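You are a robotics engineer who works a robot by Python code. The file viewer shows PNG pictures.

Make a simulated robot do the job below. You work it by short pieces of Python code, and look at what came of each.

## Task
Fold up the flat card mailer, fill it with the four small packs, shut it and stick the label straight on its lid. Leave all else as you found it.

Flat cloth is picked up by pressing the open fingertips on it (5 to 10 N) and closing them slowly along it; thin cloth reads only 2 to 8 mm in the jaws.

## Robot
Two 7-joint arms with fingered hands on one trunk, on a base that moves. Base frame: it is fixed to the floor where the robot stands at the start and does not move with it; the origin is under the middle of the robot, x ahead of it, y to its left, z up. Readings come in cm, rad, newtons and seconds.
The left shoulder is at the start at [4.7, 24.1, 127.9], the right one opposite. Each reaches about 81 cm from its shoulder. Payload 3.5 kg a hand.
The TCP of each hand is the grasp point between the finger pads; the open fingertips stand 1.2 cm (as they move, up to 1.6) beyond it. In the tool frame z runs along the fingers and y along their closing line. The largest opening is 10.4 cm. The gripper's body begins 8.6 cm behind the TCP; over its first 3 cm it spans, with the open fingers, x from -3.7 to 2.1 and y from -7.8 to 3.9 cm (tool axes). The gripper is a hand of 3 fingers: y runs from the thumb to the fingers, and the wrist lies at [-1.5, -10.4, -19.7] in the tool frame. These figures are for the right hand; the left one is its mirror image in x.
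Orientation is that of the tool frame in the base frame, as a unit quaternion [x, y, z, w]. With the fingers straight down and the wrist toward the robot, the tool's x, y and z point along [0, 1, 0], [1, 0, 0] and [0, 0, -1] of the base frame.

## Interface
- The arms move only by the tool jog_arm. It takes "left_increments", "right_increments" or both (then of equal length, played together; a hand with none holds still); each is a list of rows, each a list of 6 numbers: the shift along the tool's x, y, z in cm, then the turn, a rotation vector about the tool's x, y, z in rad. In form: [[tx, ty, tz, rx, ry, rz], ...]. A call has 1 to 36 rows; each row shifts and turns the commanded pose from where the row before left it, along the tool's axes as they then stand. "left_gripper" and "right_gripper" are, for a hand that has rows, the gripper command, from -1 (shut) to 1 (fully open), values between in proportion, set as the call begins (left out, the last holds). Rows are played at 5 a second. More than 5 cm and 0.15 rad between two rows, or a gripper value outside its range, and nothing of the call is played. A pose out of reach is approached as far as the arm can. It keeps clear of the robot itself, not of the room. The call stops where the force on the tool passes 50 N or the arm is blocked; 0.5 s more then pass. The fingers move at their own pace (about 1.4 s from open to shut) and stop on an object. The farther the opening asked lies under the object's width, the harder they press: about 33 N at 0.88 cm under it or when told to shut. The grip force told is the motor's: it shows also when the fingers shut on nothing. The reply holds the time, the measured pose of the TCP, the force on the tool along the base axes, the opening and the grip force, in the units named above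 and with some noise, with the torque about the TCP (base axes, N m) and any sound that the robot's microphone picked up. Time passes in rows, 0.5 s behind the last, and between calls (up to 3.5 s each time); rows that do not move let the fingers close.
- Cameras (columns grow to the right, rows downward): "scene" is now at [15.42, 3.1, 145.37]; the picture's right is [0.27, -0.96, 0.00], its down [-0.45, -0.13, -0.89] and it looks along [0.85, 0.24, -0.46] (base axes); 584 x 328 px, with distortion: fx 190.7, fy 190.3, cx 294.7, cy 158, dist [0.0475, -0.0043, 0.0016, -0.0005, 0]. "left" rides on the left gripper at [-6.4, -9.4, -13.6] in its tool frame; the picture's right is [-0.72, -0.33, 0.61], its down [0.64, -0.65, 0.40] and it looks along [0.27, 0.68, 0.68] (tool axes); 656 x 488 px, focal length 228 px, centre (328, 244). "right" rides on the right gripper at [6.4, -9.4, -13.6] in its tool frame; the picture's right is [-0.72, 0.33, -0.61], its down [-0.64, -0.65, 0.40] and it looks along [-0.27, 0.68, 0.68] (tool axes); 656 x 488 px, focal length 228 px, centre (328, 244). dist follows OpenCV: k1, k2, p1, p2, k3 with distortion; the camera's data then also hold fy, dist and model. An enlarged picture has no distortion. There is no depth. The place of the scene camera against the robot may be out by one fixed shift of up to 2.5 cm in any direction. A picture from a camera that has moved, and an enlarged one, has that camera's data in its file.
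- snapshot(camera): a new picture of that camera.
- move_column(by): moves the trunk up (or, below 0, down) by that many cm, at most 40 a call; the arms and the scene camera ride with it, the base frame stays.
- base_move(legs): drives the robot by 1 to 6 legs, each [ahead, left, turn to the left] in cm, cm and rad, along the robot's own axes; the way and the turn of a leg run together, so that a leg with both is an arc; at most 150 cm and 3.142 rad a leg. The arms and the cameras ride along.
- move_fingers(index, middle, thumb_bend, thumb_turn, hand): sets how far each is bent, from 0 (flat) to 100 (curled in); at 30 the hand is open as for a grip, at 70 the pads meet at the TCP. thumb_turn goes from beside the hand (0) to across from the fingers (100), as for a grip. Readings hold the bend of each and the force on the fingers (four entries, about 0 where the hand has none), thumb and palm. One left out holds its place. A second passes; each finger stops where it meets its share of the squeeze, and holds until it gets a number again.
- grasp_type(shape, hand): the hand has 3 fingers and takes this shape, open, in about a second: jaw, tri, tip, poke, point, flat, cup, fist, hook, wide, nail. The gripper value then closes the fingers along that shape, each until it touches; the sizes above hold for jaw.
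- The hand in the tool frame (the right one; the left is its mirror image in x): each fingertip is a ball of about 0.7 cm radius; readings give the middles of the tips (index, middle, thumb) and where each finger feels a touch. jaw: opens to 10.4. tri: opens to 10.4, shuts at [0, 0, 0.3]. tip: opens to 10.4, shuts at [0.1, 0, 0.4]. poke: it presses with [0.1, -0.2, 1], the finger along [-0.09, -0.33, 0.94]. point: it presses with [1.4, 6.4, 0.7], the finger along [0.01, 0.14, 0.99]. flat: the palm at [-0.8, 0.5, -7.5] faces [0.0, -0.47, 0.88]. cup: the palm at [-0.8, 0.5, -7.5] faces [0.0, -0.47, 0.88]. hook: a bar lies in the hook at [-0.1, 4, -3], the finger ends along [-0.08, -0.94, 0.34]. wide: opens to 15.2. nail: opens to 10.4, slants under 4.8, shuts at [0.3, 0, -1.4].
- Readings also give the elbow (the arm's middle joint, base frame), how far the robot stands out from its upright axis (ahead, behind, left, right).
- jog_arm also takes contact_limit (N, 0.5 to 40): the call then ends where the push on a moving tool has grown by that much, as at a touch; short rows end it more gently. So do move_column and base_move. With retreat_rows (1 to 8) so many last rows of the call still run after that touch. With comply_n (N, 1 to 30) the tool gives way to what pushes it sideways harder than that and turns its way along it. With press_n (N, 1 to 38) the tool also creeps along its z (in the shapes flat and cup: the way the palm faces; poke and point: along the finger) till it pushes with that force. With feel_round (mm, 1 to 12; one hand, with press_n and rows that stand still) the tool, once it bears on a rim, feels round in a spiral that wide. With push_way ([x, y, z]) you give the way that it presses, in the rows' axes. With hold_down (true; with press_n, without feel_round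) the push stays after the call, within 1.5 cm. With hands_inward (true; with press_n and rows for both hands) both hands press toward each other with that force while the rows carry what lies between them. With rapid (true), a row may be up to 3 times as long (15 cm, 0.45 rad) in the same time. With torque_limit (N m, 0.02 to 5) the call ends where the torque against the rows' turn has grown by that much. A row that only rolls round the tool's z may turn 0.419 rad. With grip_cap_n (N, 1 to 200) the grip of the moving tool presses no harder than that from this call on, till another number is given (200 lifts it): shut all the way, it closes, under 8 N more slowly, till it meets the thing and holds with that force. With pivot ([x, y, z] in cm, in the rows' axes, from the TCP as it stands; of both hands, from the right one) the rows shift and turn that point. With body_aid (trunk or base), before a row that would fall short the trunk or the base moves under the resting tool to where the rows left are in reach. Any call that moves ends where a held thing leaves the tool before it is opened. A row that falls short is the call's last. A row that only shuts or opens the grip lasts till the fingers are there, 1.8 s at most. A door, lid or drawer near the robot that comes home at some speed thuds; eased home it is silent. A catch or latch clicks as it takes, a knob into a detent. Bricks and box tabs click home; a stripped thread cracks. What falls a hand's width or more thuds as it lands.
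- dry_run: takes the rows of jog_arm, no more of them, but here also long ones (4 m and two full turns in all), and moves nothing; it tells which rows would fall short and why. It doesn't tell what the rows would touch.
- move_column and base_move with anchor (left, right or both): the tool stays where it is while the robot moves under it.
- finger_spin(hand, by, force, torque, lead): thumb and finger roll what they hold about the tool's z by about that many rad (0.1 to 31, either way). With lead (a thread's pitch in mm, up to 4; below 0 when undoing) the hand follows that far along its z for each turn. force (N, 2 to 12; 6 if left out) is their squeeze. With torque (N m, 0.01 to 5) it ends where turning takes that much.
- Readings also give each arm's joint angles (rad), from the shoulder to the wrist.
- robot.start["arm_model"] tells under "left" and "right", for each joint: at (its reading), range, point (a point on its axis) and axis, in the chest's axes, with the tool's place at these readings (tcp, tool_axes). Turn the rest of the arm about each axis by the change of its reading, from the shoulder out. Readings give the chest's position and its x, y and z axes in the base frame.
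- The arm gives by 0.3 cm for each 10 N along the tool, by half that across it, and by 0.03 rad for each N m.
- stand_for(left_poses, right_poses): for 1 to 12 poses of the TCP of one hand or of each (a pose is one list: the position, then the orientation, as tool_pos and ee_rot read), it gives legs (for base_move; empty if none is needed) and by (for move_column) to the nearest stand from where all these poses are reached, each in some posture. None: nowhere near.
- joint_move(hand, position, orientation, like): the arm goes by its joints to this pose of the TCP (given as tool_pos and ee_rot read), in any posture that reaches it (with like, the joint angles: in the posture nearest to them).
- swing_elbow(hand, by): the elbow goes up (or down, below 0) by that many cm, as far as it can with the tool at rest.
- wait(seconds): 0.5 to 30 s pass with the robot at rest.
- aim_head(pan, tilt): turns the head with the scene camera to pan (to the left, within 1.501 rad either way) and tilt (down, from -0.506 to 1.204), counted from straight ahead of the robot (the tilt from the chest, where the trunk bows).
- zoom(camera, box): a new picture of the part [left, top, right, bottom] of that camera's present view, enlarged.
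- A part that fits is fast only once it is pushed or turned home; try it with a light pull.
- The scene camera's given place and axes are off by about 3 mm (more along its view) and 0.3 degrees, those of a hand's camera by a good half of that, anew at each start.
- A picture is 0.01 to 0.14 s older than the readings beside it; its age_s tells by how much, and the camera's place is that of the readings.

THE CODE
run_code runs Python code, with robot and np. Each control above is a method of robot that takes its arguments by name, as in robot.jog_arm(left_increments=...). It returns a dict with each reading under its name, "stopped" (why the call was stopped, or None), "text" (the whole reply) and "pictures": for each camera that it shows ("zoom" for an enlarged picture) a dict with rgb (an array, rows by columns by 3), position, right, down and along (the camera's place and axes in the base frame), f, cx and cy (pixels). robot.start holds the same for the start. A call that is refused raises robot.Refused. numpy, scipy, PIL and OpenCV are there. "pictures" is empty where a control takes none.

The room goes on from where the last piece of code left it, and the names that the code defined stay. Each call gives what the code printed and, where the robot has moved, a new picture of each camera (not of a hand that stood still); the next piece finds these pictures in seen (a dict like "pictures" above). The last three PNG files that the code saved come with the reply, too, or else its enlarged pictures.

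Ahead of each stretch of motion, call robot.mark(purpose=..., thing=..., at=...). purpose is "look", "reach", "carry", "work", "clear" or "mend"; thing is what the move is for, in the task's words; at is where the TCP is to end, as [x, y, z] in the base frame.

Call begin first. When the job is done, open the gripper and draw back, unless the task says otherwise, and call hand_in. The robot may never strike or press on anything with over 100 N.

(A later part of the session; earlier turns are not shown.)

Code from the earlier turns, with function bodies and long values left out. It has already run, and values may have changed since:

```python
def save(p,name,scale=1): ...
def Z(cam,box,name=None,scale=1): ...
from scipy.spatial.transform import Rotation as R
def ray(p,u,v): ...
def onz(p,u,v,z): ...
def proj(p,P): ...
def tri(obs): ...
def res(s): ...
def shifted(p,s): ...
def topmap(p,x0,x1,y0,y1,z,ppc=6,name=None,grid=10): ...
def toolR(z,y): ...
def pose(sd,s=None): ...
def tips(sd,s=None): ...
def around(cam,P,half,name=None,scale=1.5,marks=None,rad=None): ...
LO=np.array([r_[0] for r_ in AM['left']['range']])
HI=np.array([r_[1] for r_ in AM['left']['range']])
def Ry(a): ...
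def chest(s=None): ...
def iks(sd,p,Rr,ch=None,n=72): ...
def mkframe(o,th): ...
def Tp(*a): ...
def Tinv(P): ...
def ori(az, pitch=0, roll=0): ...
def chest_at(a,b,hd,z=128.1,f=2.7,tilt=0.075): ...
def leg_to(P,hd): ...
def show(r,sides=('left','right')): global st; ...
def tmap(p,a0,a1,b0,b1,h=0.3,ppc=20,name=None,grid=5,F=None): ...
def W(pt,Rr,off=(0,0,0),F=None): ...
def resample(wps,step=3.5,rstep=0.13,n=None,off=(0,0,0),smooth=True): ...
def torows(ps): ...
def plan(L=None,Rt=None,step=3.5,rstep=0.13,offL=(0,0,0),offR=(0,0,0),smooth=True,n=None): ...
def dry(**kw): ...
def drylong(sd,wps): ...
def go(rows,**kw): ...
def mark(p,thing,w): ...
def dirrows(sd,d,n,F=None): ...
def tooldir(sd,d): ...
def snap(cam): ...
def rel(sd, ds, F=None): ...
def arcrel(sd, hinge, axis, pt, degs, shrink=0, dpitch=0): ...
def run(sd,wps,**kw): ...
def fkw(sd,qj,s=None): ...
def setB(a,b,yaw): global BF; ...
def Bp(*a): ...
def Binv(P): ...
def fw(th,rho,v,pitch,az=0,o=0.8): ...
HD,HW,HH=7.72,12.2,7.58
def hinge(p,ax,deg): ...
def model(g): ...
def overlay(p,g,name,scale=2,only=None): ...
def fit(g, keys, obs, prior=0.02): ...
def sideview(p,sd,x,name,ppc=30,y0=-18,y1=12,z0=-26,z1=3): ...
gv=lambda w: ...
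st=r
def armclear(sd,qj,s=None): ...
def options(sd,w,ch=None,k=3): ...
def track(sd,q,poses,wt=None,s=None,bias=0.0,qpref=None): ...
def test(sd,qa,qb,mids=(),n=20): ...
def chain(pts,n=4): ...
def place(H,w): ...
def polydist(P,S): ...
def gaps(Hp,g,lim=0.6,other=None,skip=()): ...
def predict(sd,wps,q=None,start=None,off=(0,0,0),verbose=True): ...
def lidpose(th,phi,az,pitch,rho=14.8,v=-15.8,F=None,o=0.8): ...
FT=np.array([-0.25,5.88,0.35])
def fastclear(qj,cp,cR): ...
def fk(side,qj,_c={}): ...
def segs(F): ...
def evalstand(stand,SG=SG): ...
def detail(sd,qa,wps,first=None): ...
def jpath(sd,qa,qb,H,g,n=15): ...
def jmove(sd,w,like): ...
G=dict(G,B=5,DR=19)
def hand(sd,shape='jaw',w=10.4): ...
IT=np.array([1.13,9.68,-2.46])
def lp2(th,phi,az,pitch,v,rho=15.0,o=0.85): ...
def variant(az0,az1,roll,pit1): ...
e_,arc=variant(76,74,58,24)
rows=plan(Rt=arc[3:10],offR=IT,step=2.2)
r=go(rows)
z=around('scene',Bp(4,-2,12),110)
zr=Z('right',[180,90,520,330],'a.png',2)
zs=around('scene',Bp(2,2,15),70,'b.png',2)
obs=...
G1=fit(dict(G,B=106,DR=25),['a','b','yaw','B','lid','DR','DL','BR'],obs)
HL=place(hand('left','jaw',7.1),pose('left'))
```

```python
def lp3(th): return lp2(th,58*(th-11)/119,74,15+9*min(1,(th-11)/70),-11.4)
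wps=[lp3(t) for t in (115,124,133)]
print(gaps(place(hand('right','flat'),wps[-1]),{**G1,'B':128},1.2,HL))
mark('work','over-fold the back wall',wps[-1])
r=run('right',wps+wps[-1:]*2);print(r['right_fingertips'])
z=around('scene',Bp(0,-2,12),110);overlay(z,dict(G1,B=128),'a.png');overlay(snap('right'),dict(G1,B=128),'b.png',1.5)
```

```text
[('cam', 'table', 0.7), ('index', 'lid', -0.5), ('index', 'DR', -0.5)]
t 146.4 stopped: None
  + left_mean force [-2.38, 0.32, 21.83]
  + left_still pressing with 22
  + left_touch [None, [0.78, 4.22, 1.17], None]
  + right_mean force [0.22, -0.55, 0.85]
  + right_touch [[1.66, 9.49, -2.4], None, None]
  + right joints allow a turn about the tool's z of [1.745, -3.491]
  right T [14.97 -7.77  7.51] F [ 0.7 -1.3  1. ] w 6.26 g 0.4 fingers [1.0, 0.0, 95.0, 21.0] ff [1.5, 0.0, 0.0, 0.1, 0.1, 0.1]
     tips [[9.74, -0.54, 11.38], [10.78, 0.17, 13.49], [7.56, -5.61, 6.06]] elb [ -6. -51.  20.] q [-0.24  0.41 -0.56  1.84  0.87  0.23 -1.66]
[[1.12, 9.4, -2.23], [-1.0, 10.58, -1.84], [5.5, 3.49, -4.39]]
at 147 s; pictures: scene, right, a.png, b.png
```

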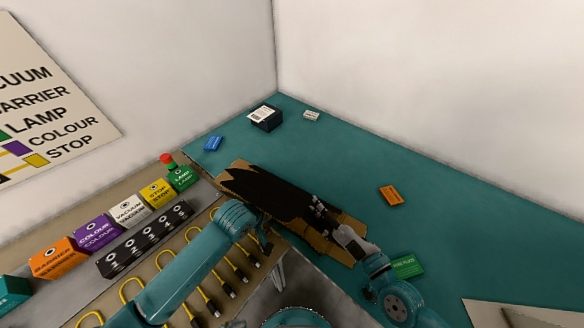

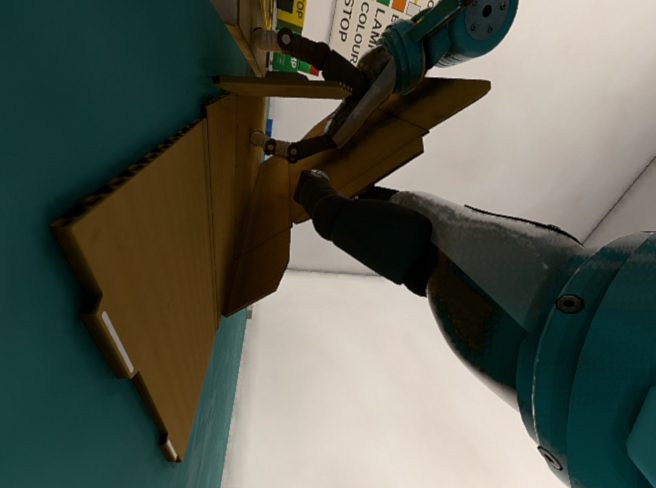

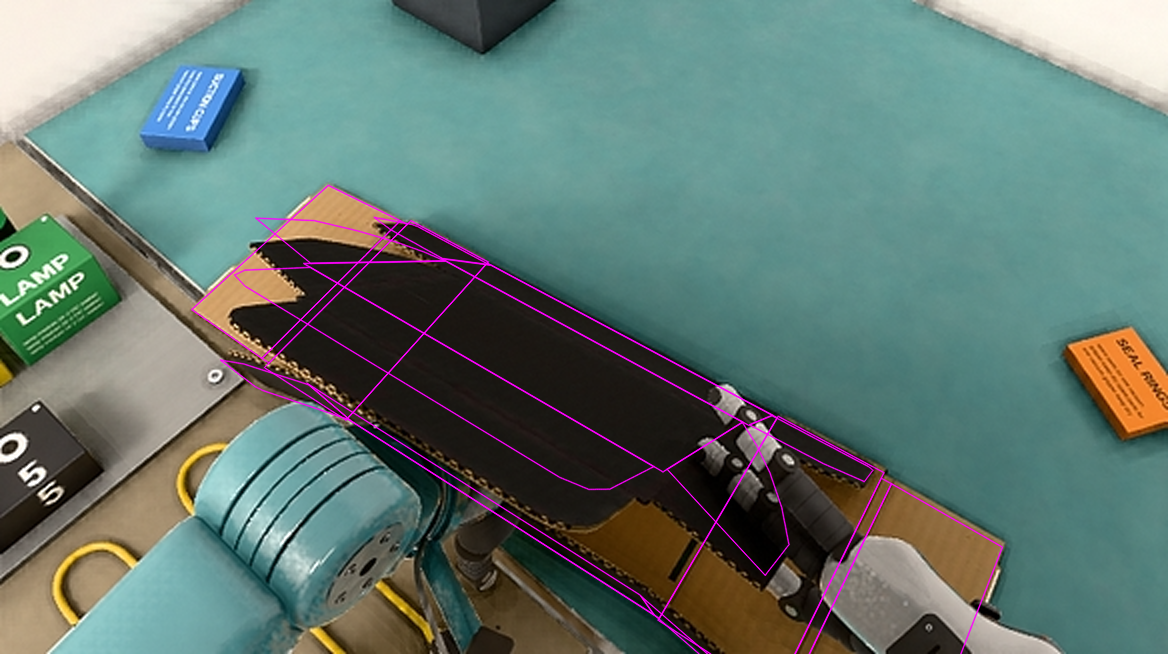

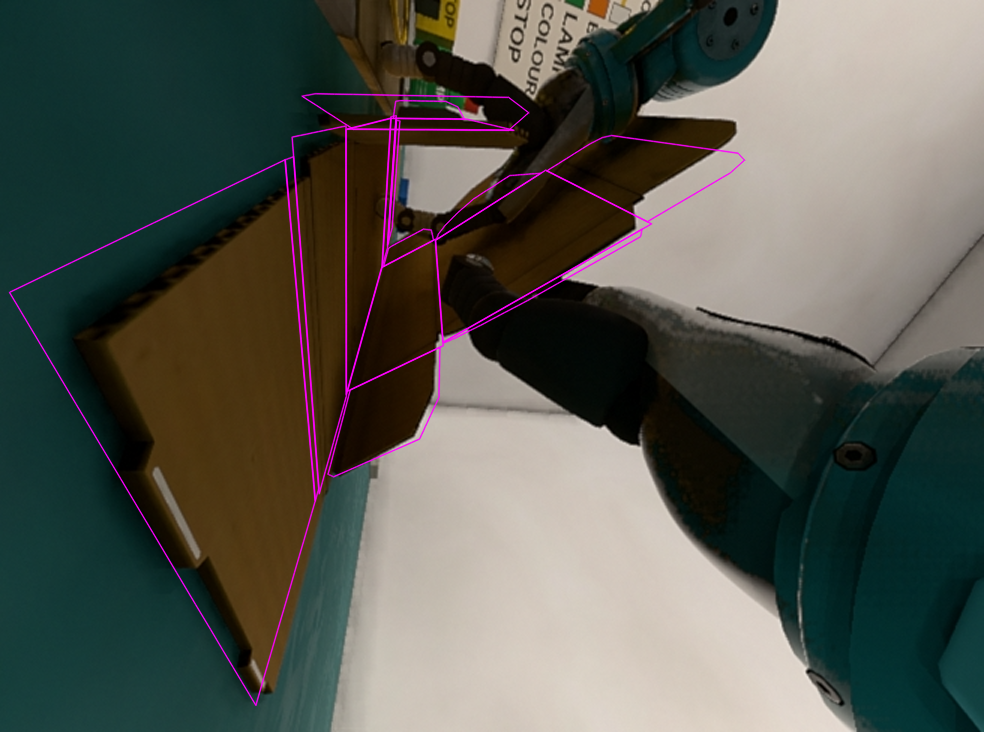

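```python
q0=np.array(st['right_joint angles'])
def trk(sd,wps,off=(0,0,0),step=2.5,q=None,start=None,biases=(0,0.07)):
    q=np.array(st[sd+'_joint angles']) if q is None else q;cp,cR=chest()
    ps=resample([start or pose(sd)]+list(wps),step,0.13,off=off)[1:]
    for b in biases:
        Q=track(sd,q,ps,bias=b);mg=np.minimum(Q-LO,HI-Q)
        print(' b',b,'card',np.array([fastclear(x,cp,cR) for x in Q]).round(0).astype(int) if sd=='right' else '','marg',mg.min().round(2),'j',mg.min(0).argmin()+1,'end',Q[-1],Tinv(fkw(sd,Q[-1])[2][3]).round(0))
    return Q[-1]
def lp4(th,az,roll,pit): return lp2(th,roll,az,pit,-11.4)
back=[lp4(120,72,52,24),lp4(105,68,46,23),lp4(91,64,40,22),lp4(78,60,34,21)]
trk('right',[lp3(t) for t in (120,105,91,78)],IT);trk('right',back,IT)
for t,w in zip((120,105,91,78),back): print(gaps(place(hand('right','flat'),w),{**G1,'B':t-2,'lid':2,'DR':25},0.6))
```

```text
b 0 card [13 13 13 13 12 11] marg 0.57 j 4 end [-0.02  0.19 -0.09  1.81  0.96 -0.58 -1.39] [ -4. -43.  18.]
 b 0.07 card [13 13 12 10  8  6] marg 0.57 j 4 end [ 0.04  0.46 -0.35  1.81  0.8  -0.35 -0.97] [  2. -48.  20.]
 b 0 card [13 14 15 16 17 18] marg 0.34 j 2 end [-0.15 -0.06 -0.02  1.83  0.85 -0.41 -1.46] [-11. -40.  18.]
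 b 0.07 card [13 14 14 14 15 15] marg 0.52 j 2 end [-0.13  0.11 -0.18  1.83  0.58 -0.28 -1.03] [ -8. -43.  18.]
[('index', 'lid', -0.1), ('index', 'DR', -0.1)]
[('index', 'lid', -0.1), ('index', 'DR', -0.2)]
[('index', 'lid', -0.2), ('index', 'DR', -0.6)]
[('index', 'lid', -0.2), ('index', 'DR', -0.9), ('middle', 'DR', 0.3)]
at 147 s; pictures: none, as the robot has not moved
```

```python
back=[lp4(120,73,52,24),lp4(105,70,46,23),lp4(90,67,40,22),lp4(74,64,34,21)]
trk('right',back,IT)
mark('work','ease the back wall back',back[-1])
rows=plan(Rt=back,offR=IT,step=2.5);rows['right_increments']+=[[0]*6]*2
r=go(rows);print(armclear('right',r['right_joint angles']))
zs=around('scene',Bp(10,0,14),100,'a.png',2);pr=snap('right');save(pr,'b.png',2)
```

```text
b 0 card [13 14 14 15 15 16 16] marg 0.41 j 2 end [-0.09  0.01 -0.03  1.81  0.86 -0.47 -1.43] [ -8. -40.  18.]
 b 0.07 card [13 14 14 13 13 12 12] marg 0.58 j 4 end [-0.06  0.24 -0.23  1.81  0.57 -0.3  -0.93] [ -4. -45.  18.]
t 149.0 stopped: None
  + left_mean force [-1.7, 0.69, 21.57]
  + left_still pressing with 22
  + left_touch [None, [0.78, 4.24, 1.23], None]
  + right_mean force [0.65, -0.39, 0.25]
  + right_touch [[1.86, 4.42, -7.31], None, None]
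  + right joints allow a turn about the tool's z of [0.175, -4.712]
  right T [25.52 -6.77  8.23] F [ 0.9 -0.4  0. ] w 5.5 g 0.1 fingers [9.0, 0.0, 97.0, 21.0] ff [0.4, 0.1, 0.0, 0.0, 0.0, 0.1]
     tips [[23.56, 0.71, 12.89], [25.71, 1.13, 15.56], [18.62, -3.57, 10.21]] elb [ -6. -42.  18.] q [-0.09  0.11 -0.12  1.81  0.78 -0.38 -1.25]
(14.1, array([  1., -36.,  18.]))
at 149 s; pictures: scene, right, a.png, b.png
```

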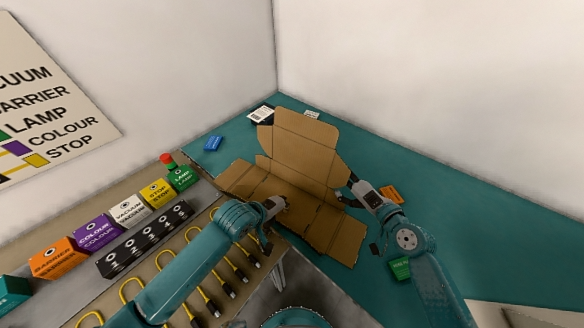

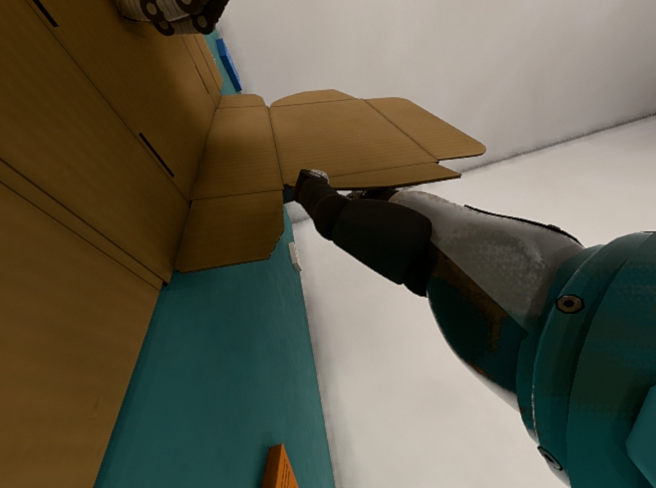

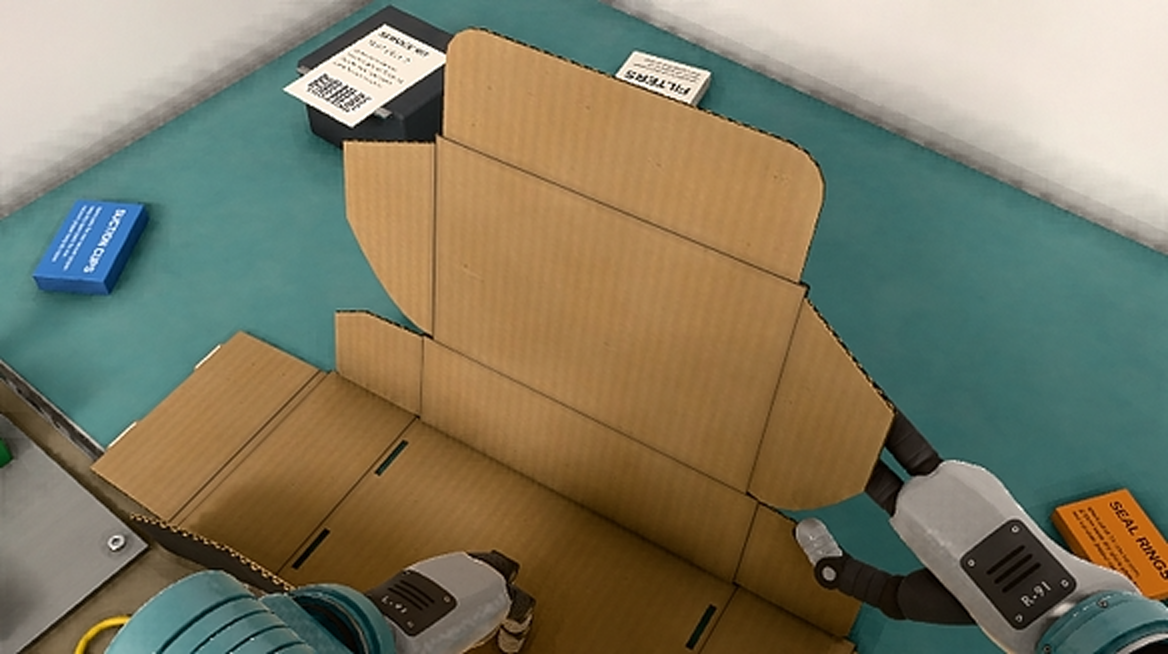

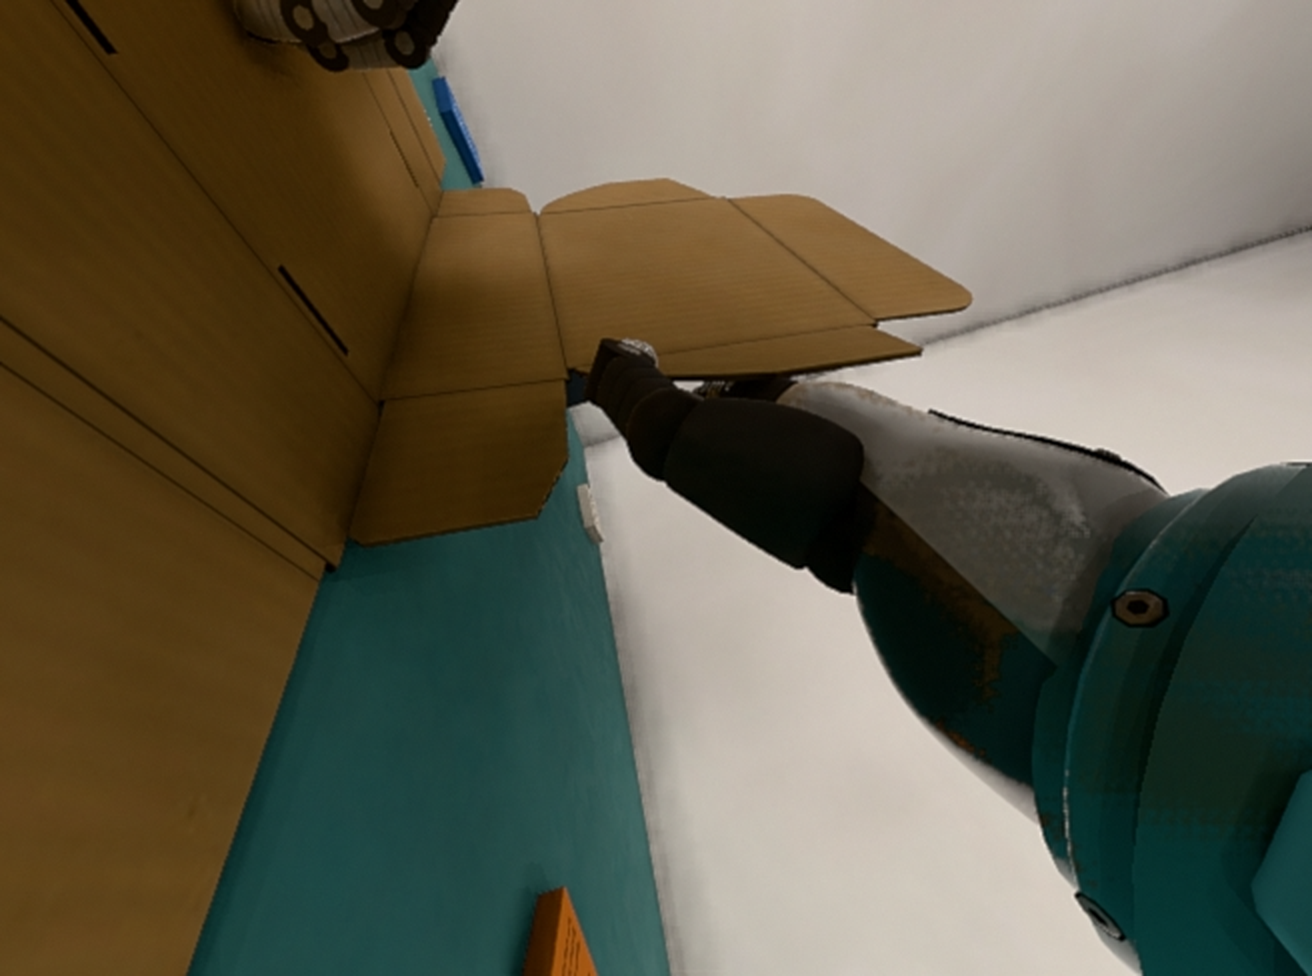

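```python
obs=[(zs,2,'lid',2,437,136),(zs,2,'lid',1,808,286),(zs,2,'lid',3,433,340),(zs,2,'lid',0,749,494),(zs,2,'DL',5,344,142),(zs,2,'DR',5,893,410),(zs,2,'IL',2,242,332),(zs,2,'IL',1,91,468),(zs,2,'base',2,419,418),(zs,2,'base',1,737,586),(zs,2,'BL',3,336,312),
(pr,2,'lid',2,724,198),(pr,2,'lid',1,877,323),(pr,2,'lid',3,538,213),(pr,2,'B',1,566,379),(pr,2,'DL',5,669,179),(pr,2,'B',0,381,403),(pr,2,'DR',5,920,351),(pr,2,'BR',3,538,516)]
G=fit(dict(G1,B=76,DR=20),['a','b','yaw','B','lid','DR','DL','BR','BL'],obs);overlay(zs,G,'a.png')
print(model(G)['tuck'])
for B in (90,85,80,76,72):
    mn=9
    for O in range(40,91,5):
        m=model({**G,'B':B,'lid':0,'OR':O,'BR':90});P=m['IR'];e=np.linspace(P[3],P[2],15)
        mn=min(mn,polydist(m['DR'],e).min())
    print(B,round(mn,2))
```

```text
{'a': 10.19, 'b': 11.11, 'yaw': 5.73, 'B': 80.56, 'lid': -0.38, 'DR': 23.47, 'DL': 0.57, 'BR': 1.34, 'BL': 0.06} err [0.43 0.34 0.45 0.19 0.31 0.56 0.1  0.06 0.2  0.07 0.14 0.38 0.48 0.35 0.11 0.62 0.43 0.29 0.12]
[[22.72  1.36 22.23]
 [23.59  1.6  27.35]
 [23.74  2.12 28.54]
 [23.71  3.32 29.03]
 [21.89 21.43 29.03]
 [21.69 22.62 28.54]
 [21.43 23.09 27.35]
 [20.54 23.15 22.23]]
90 0.01
85 0.12
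80 0.38
76 1.22
72 1.97
at 149 s; pictures: a.png
```

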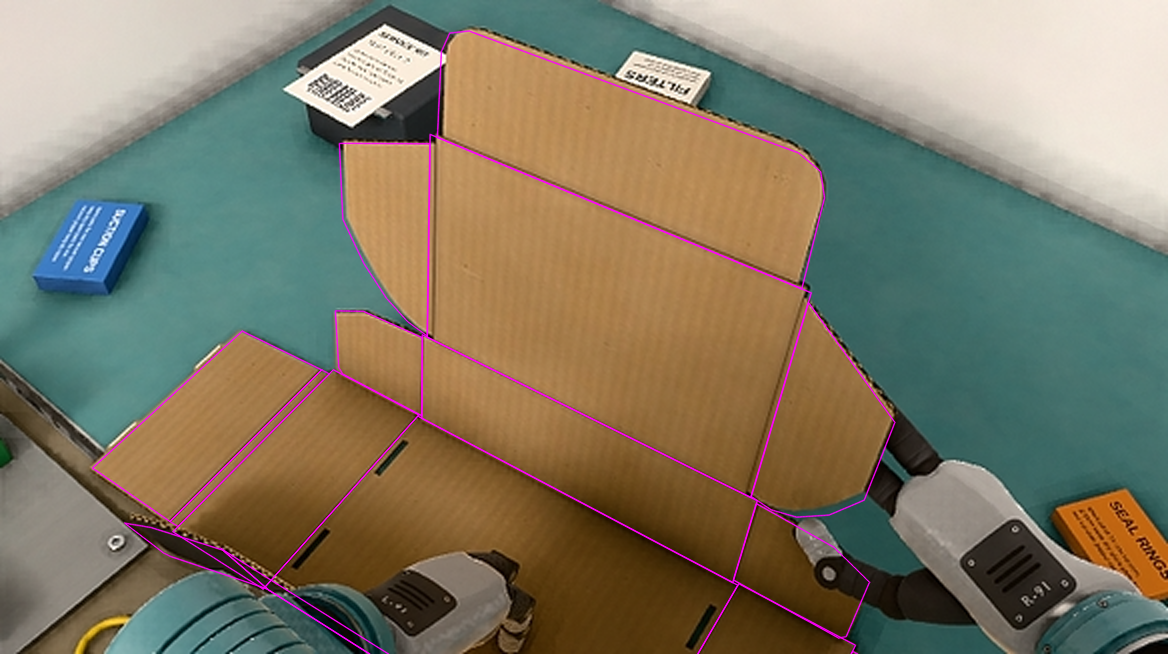

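```python
setB(G['a']+0.05,G['b']+0.05,G['yaw'])
def tuckpose(B,rho=26.3,v=-4,pitch=None,F=None):
    t=np.radians(B);return W([HD+rho*np.cos(t),v,0.12+rho*np.sin(t)],ori(-4,(B-90)*0.45 if pitch is None else pitch),(0,0,0),F or BF)
mark('reach','tuck of the lid',tuckpose(71))
r=go(plan(Rt=[lp4(64,64,31,21)],offR=IT,step=1.2))
p,Rr=pose('left')
wl=[(p+[0,0,8.5],Rr),W([0,-3,23],ori(-2,0),(0,0,0),BF),W([11,-4,32.5],ori(-4,-4),(0,0,0),BF),tuckpose(71,31.5)]
rows=plan(L=wl,step=4.2);dry(**rows);trk('left',wl)
for w in resample([pose('left')]+wl,3,0.1): 
    g_=gaps(place(hand('left','jaw',7.1),w),dict(G,B=71),1.0)
    if g_: print(Binv(w[0]).round(1),g_)
```

```text
t 150.1 stopped: None
  + left_still pressing with 22
  + left_touch [None, [0.79, 4.22, 1.19], None]
  + right_touch [[1.77, 4.5, -7.57], None, None]
  + right joints allow a turn about the tool's z of [0.349, -4.712]
  right T [28.07 -6.29  6.78] F [ 0.8 -0.2 -0.5] w 6.28 g 0.3 fingers [1.0, 0.0, 96.0, 21.0] ff [0.6, 0.0, 0.0, 0.0, 0.1, 0.0]
     tips [[26.48, 1.41, 13.0], [28.69, 1.68, 14.02], [21.29, -3.07, 9.14]] elb [ -4. -43.  18.] q [ 0.    0.18 -0.15  1.71  0.78 -0.38 -1.14]
DRY: every row is in reach
left fingertips at the last pose, as now bent (base frame): [[101.7, 35.3, 106.3], [102.2, 36.9, 106.3], [93.9, 38.4, 108.0]]
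 b 0 card  marg 0.11 j 2 end [ 1.37 -0.29 -0.49  0.72  0.43 -1.47  0.01] [-6.  9. 43.]
 b 0.07 card  marg 0.16 j 2 end [ 1.4  -0.24 -0.63  0.72  0.56 -1.45  0.06] [-6. 10. 43.]
[-7.2 -1.9  1.3] [('thumb', 'table', 0.3), ('thumb', 'F', 0.1), ('index', 'table', 0.4), ('index', 'base', 0.2), ('middle', 'table', 0.3), ('middle', 'base', 0.1)]
at 150 s; pictures: scene, right
```

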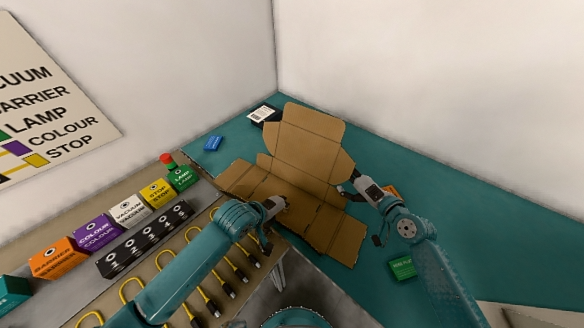

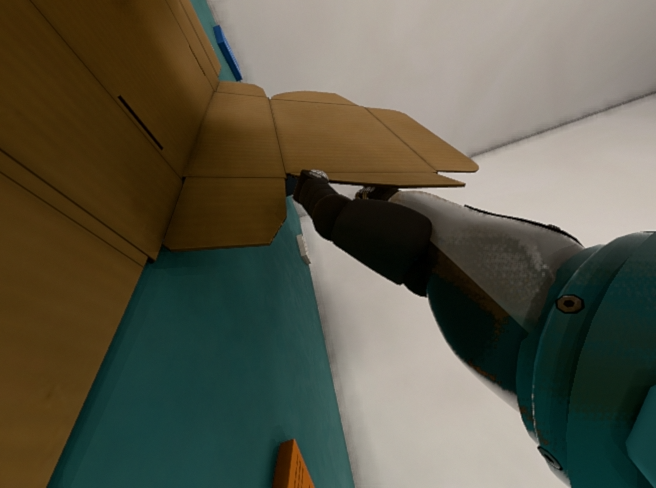

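```python
p=snap('scene'); save(p,'s.png',2)
z=around('scene',Bp(5,0,10),130,None); overlay(z,{**G,'B':71},'o.png',1.6)
pl=snap('left'); save(pl,'l.png',1.3)
```

```text
at 150 s; pictures: s.png, o.png, l.png
```

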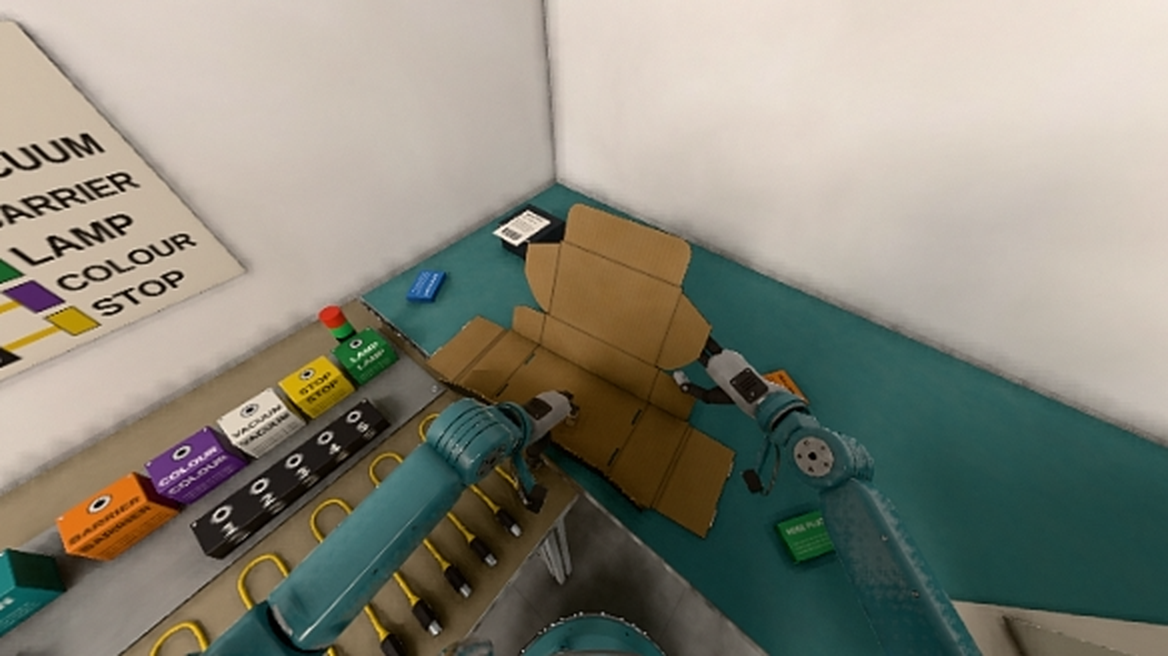

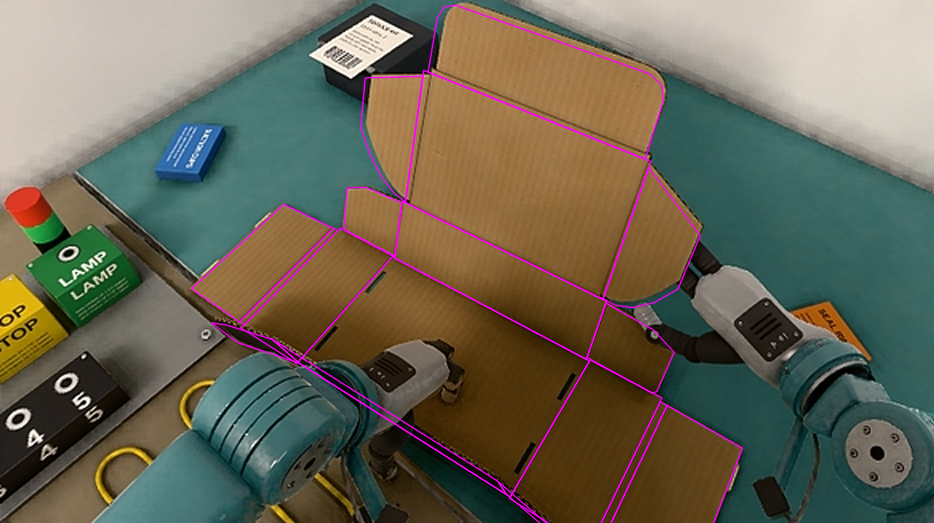

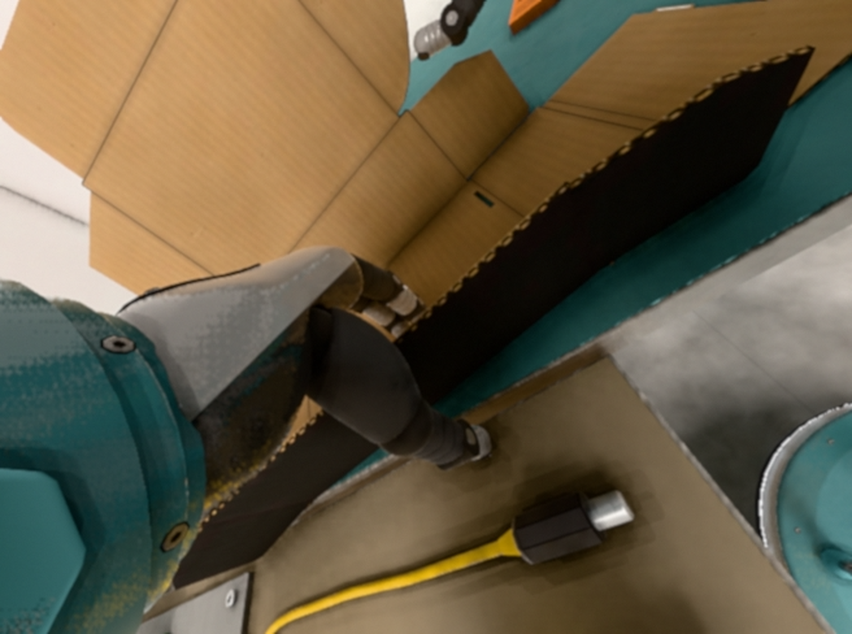

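```python
mark('reach','tuck of the lid',tuckpose(71))
r=go(rows)
z=around('scene',Bp(10,0,18),110,'z.png',1.6)
pl=snap('left'); overlay(pl,{**G,'B':71},'l.png',1.6)
overlay(z,{**G,'B':71},'o.png',1.6)
```

```text
t 153.3 stopped: None
  + left joints allow a turn about the tool's z of [0.0, -0.524]
  left T [29.49  9.14 27.59] F [-0.4  0.9 -0.8] w 7.11 g 0.2 jaw [43.0, 43.0, 42.0, 99.0] ff [0.0, 0.1, 0.0, 0.1, 0.0, 0.0]
     tips [[33.57, 8.69, 26.41], [33.56, 10.38, 26.36], [25.24, 9.02, 28.16]] elb [-5.  9. 47.] q [ 1.54 -0.26 -0.98  0.43  0.95 -1.27  0.04]
at 153 s; pictures: scene, left, z.png, l.png, o.png
```

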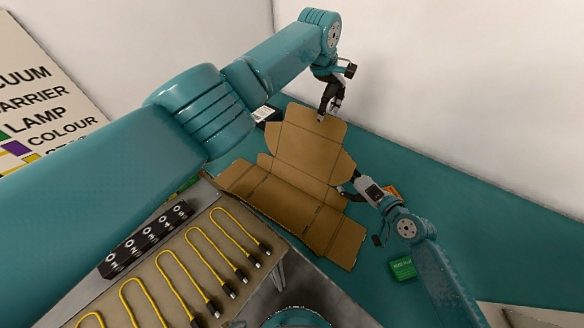

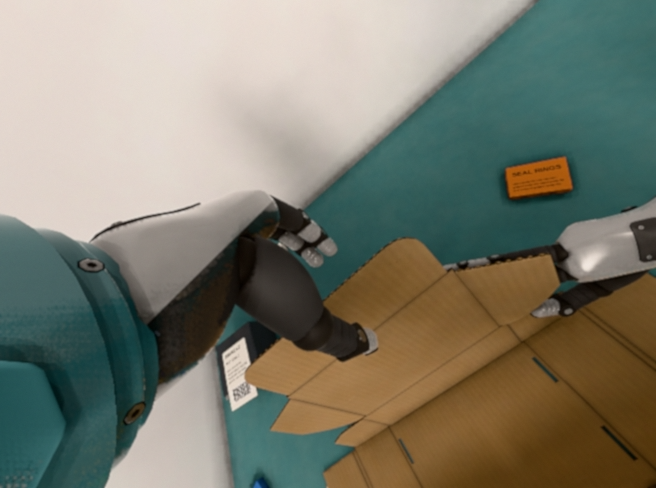

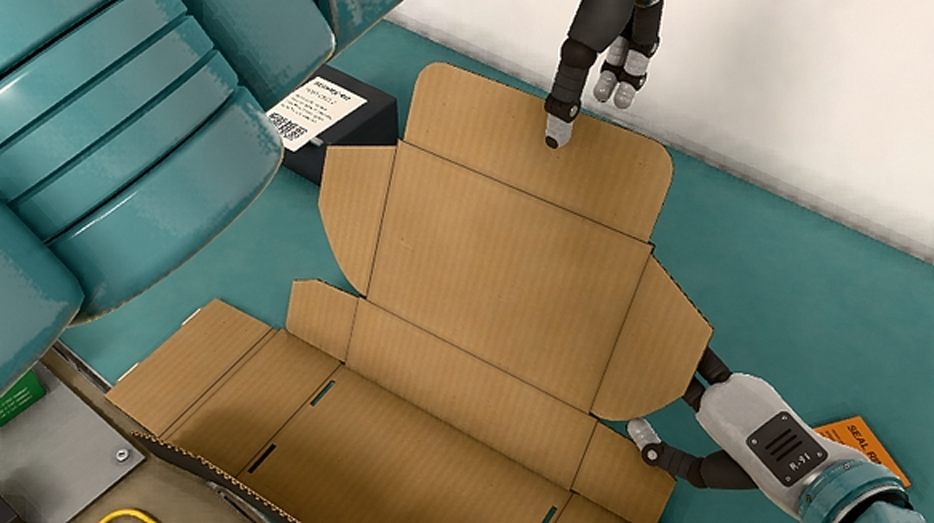

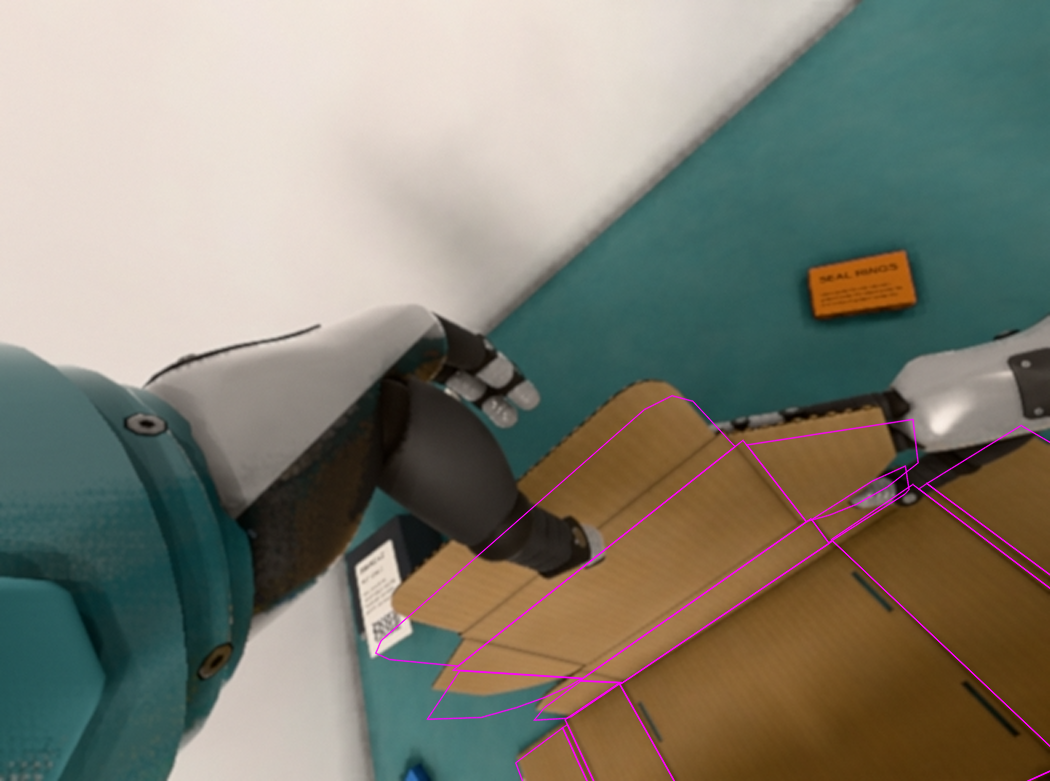

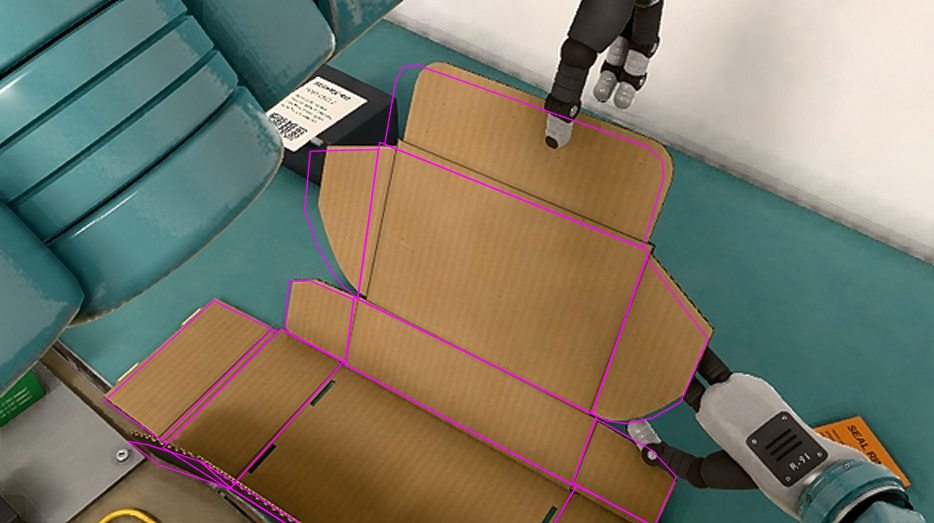

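```python
print(r['text'][:900])
obs=[(z,1.6,'lid',2,398,140),(z,1.6,'lid',1,652,243),(z,1.6,'lid',0,594,413),(z,1.6,'lid',3,366,297),(z,1.6,'base',2,345,363),(z,1.6,'base',1,572,490),
(pl,1.6,'lid',2,461,633),(pl,1.6,'lid',1,723,436),(pl,1.6,'base',1,832,541),(pl,1.6,'base',2,620,683)]
g2=fit({**G,'B':68},['a','b','yaw','B','lid'],obs)
overlay(pl,g2,'l.png',1.6); overlay(z,g2,'o.png',1.6)
print(LO,HI)
print(Binv(pose('left')[0]), Binv(tips('left')), Binv(tips('right')))
print([Binv(Tp(x)).round(1) for x in model(g2)['tuck']])
```

```text
time_s: 153.3
left_tool_pos: [98.15, 37.12, 107.59]
left_ee_rot: [0.804, 0.587, -0.063, -0.074]
left_wrist_force: [-0.1, 1.0, -0.8]
left_torque: [-0.02, 0.0, 0.0]
left_gripper_width: 7.11
left_grasp_force: 0.2
left_shape: jaw
left_bend: [43.0, 43.0, 42.0, 99.0]
left_finger forces: [0.0, 0.1, 0.0, 0.1, 0.0, 0.0]
left_fingertips: [[-0.57, 4.21, 0.38], [1.12, 4.26, 0.4], [0.02, -4.28, 0.26]]
left_joint angles: [1.539, -0.264, -0.976, 0.435, 0.949, -1.271, 0.045]
left_elbow: [65.6, 48.21, 126.55]
right_tool_pos: [91.64, 23.09, 86.72]
right_ee_rot: [0.275, 0.886, 0.191, 0.321]
right_wrist_force: [0.5, 0.3, -0.8]
right_torque: [-0.02, 0.04, -0.02]
right_gripper_width: 6.31
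right_grasp_force: 0.2
right_shape: fingers
right_bend: [0.0, 0.0, 96.0, 21.0]
right_finger forces: [0.2, 0.0, 0.1, 0.0, 0.0, 0.0]
right_fingertips: [[1.17, 9.64, -2.49], [-1.0, 10.58, -1.84], [5.55, 3.4, -4.41]]
right_joint
{'a': 10.02, 'b': 11.22, 'yaw': 4.61, 'B': 63.71, 'lid': 3.88} err [0.36 0.43 0.1  0.22 0.25 0.14 0.67 0.78 0.38 0.08]
[-1.15 -0.4  -2.57  0.03 -2.86 -2.01 -3.  ] [2.97 2.57 2.57 2.51 2.86 2.01 3.  ]
[18.95 -3.93 27.59] [[22.96 -4.79 26.41]
 [23.12 -3.1  26.36]
 [14.72 -3.62 28.16]] [[ 15.18 -11.29  12.94]
 [ 17.41 -11.24  13.96]
 [  9.58 -15.23   9.08]]
[array([ 16.3, -11.2,  20.6]), array([ 18.3, -11.1,  25.5]), array([ 18.8, -10.6,  26.6]), array([19. , -9.4, 27. ]), array([19.3,  8.8, 27. ]), array([19.2, 10. , 26.6]), array([18.7, 10.5, 25.5]), array([16.7, 10.7, 20.6])]
at 153 s; pictures: l.png, o.png
```

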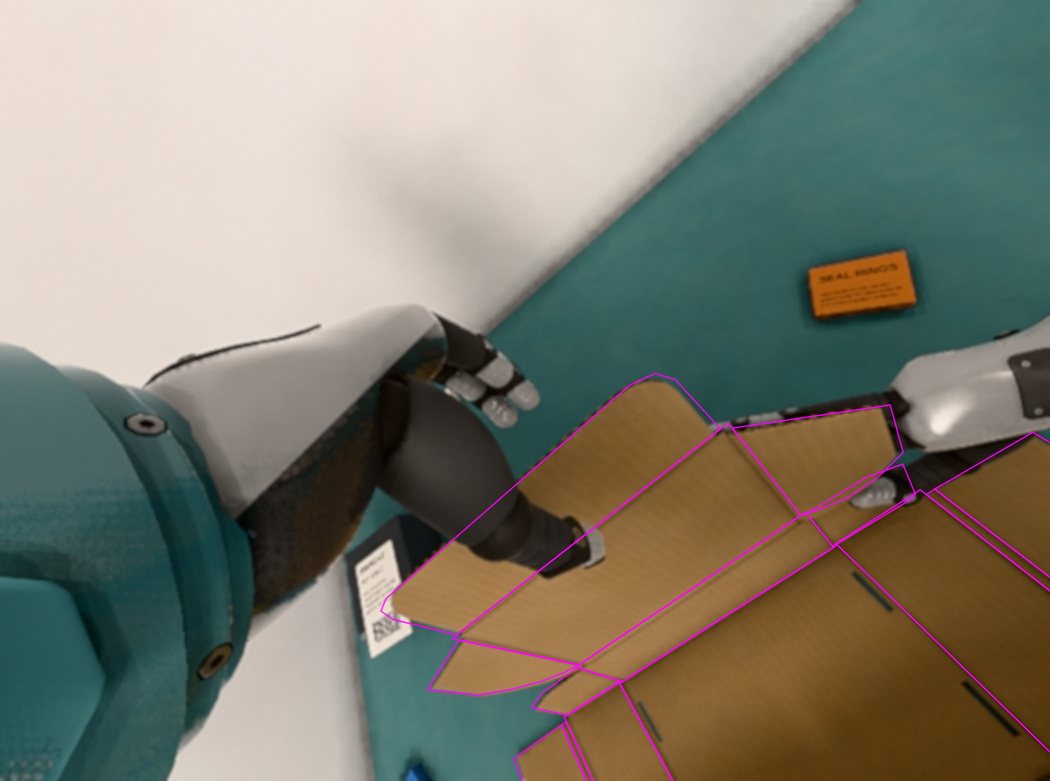

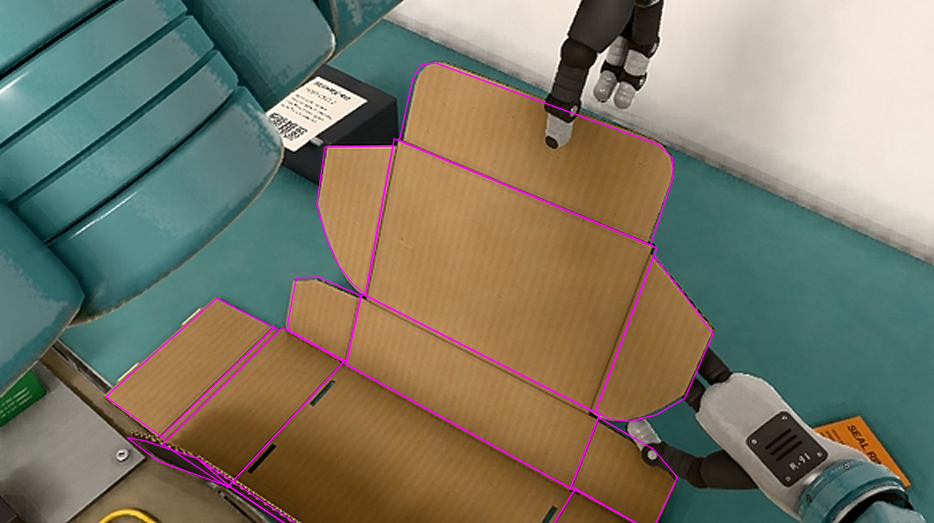

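```python
G.update(g2);G.update(a=10.05,b=11.15,yaw=5.0,B=66.3,lid=0.5);setB(G['a'],G['b'],G['yaw'])
w=tuckpose(66.6,26.0)
print(Binv(w[0]), gaps(place(hand('left','jaw',5),w),G,0.8))
rows=plan(L=[w],step=1.5);dry(**rows)
mark('reach','tuck of the lid',w)
r=go(rows,left_gripper=gv(5.0))
r=go({'left_increments':[[0]*6]},left_gripper=-1,grip_cap_n=16)
print(Binv(pose('left')[0]),st.get('left_touch'))
pl=snap('left');overlay(pl,G,'l.png',1.4)
```

```text
[18.05 -4.   23.98] []
DRY: every row is in reach
left fingertips at the last pose, as now bent (base frame): [[100.5, 35.3, 102.7], [101.0, 36.9, 102.7], [92.8, 38.5, 104.4]]
t 154.5 stopped: None
  + left joints allow a turn about the tool's z of [0.349, -0.698]
  left T [28.34  8.68 23.89] F [ 0.5 -0.   0.5] w 4.44 g 0.1 jaw [53.0, 52.0, 53.0, 100.0] ff [0.0, 0.1, 0.0, 0.1, 0.0, 0.0]
     tips [[31.18, 8.14, 22.99], [31.28, 9.84, 22.92], [25.39, 8.64, 24.09]] elb [-6. 12. 44.] q [ 1.49 -0.13 -1.27  0.69  1.13 -1.2   0.2 ]
t 156.8 stopped: None
  + left_mean force [-0.16, -0.01, 0.12]
  + left_touch [[-0.88, -0.1, 0.42], [1.1, -0.15, 0.14], [-0.11, -0.34, 0.42]]
  + right_mean force [0.14, -0.05, 0.01]
  + left joints allow a turn about the tool's z of [0.349, -0.698]
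  left T [28.35  8.66 23.89] F [-0.1  0.4  1.4] w 0.01 g 15.9 jaw [68.0, 71.0, 70.0, 100.0] ff [15.3, 2.8, 0.0, 0.0, 18.1, 0.0]
     tips [[28.59, 7.76, 23.34], [28.7, 9.71, 23.58], [27.36, 8.57, 23.71]] elb [-6. 12. 44.] q [ 1.49 -0.13 -1.27  0.69  1.13 -1.2   0.2 ]
[18.01 -4.08 23.89] [[-0.88, -0.1, 0.42], [1.1, -0.15, 0.14], [-0.11, -0.34, 0.42]]
at 157 s; pictures: scene, left, l.png
```

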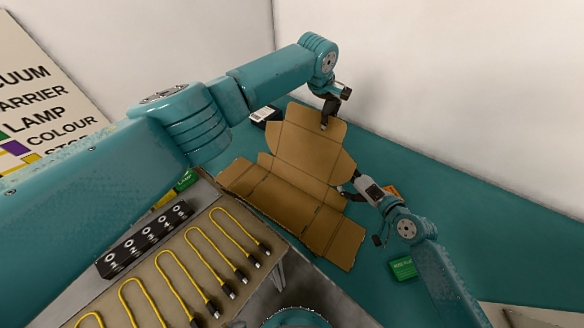

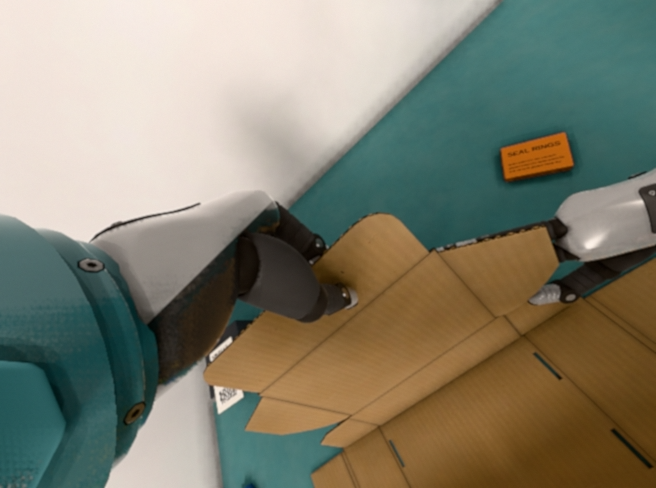

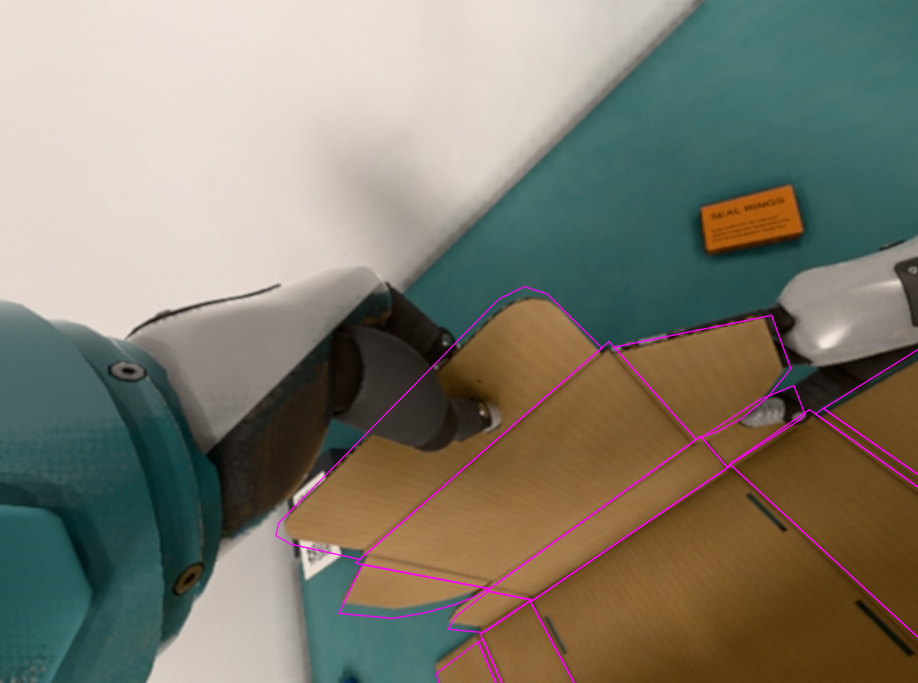

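```python
def azp(sd,F=None,Rr=None):
    F=F or BF
    M=(F[1].inv()*(Rr or pose(sd)[1])).as_matrix()@np.array([[0,1,0],[1,0,0],[0,0,-1.]]).T
    e=R.from_matrix(M).as_euler('ZXY',degrees=True);return round(e[0],1),round(-e[2],1),round(e[1],1)
print('right',azp('right'),Binv(pose('right')[0]),'left',azp('left'))
T_=lambda u,v,z,az=90,pi=0,ro=0:W([u,v,z],ori(az,pi,ro),FT,BF)
Hj=hand('right','jaw',10.4);Hf=hand('right','flat')
def chk(wps,H,g,lim=0.6,off=FT,step=1.5,start=None,skip=(),sd='right',other=None):
    ps=resample([start or pose(sd)]+list(wps),step,0.1,off=off)
    for i,w in enumerate(ps):
        gg=g(i,w) if callable(g) else g
        o=gaps(place(H,w),gg,lim,other,skip)
        if o: print(i,Binv(w[0]+w[1].apply(off)).round(1),o)
p0,R0_=pose('right')
w1=(p0+BF[1].apply([0.5,-8,0.5]),R0_)
print('withdraw');chk([w1],Hf,G,0.6)
ears=[T_(11,-24,7),T_(10,-17,3),T_(4.2,-15.6,3),T_(2.5,-12,3),T_(4.3,-7,3)]
print('ears');chk(ears,Hj,{**G,'B':88},0.6,start=w1,skip=('BR',))
q=trk('right',[w1]+ears,off=FT)
```

```text
right (np.float64(61.1), np.float64(35.5), np.float64(-27.6)) [ 16.44 -18.95   6.72] left (np.float64(-4.2), np.float64(-10.8), np.float64(0.4))
withdraw
0 [ 17.8 -14.    9.6] [('thumb', 'DR', -0.6), ('index', 'DR', 0.5)]
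1 [ 17.9 -15.3   9.7] [('thumb', 'DR', 0.4)]
ears
19 [  3.3 -14.1   3. ] [('palm', 'DR', 0.6)]
20 [  2.7 -12.6   3. ] [('palm', 'DR', 0.6)]
21 [  2.4 -11.3   3. ] [('palm', 'DR', 0.5)]
22 [ 2.6 -9.9  3. ] [('palm', 'DR', 0.2)]
23 [ 3.3 -8.4  3. ] [('palm', 'DR', -0.4), ('wrist', 'DR', -0.1)]
24 [ 4.3 -7.   3. ] [('palm', 'DR', -1.3), ('wrist', 'DR', -1.7), ('thumb', 'DR', 0.5)]
 b 0 card [ 9  7  5  5  5  4  3  2  2  1  2  3  4  5  6  6  7  8 10 11] marg 0.54 j 4 end [ 0.37  0.21 -0.52  1.63  0.65 -1.22 -0.54] [  5. -37.  20.]
 b 0.07 card [8 6 4 3 2 2 2 1 2 2 2 2 1 1 1 2 3 2 3 5] marg 0.54 j 4 end [ 0.57  0.43 -0.88  1.63  0.81 -1.01 -0.28] [ 12. -39.  24.]
at 157 s; pictures: none, as the robot has not moved
```

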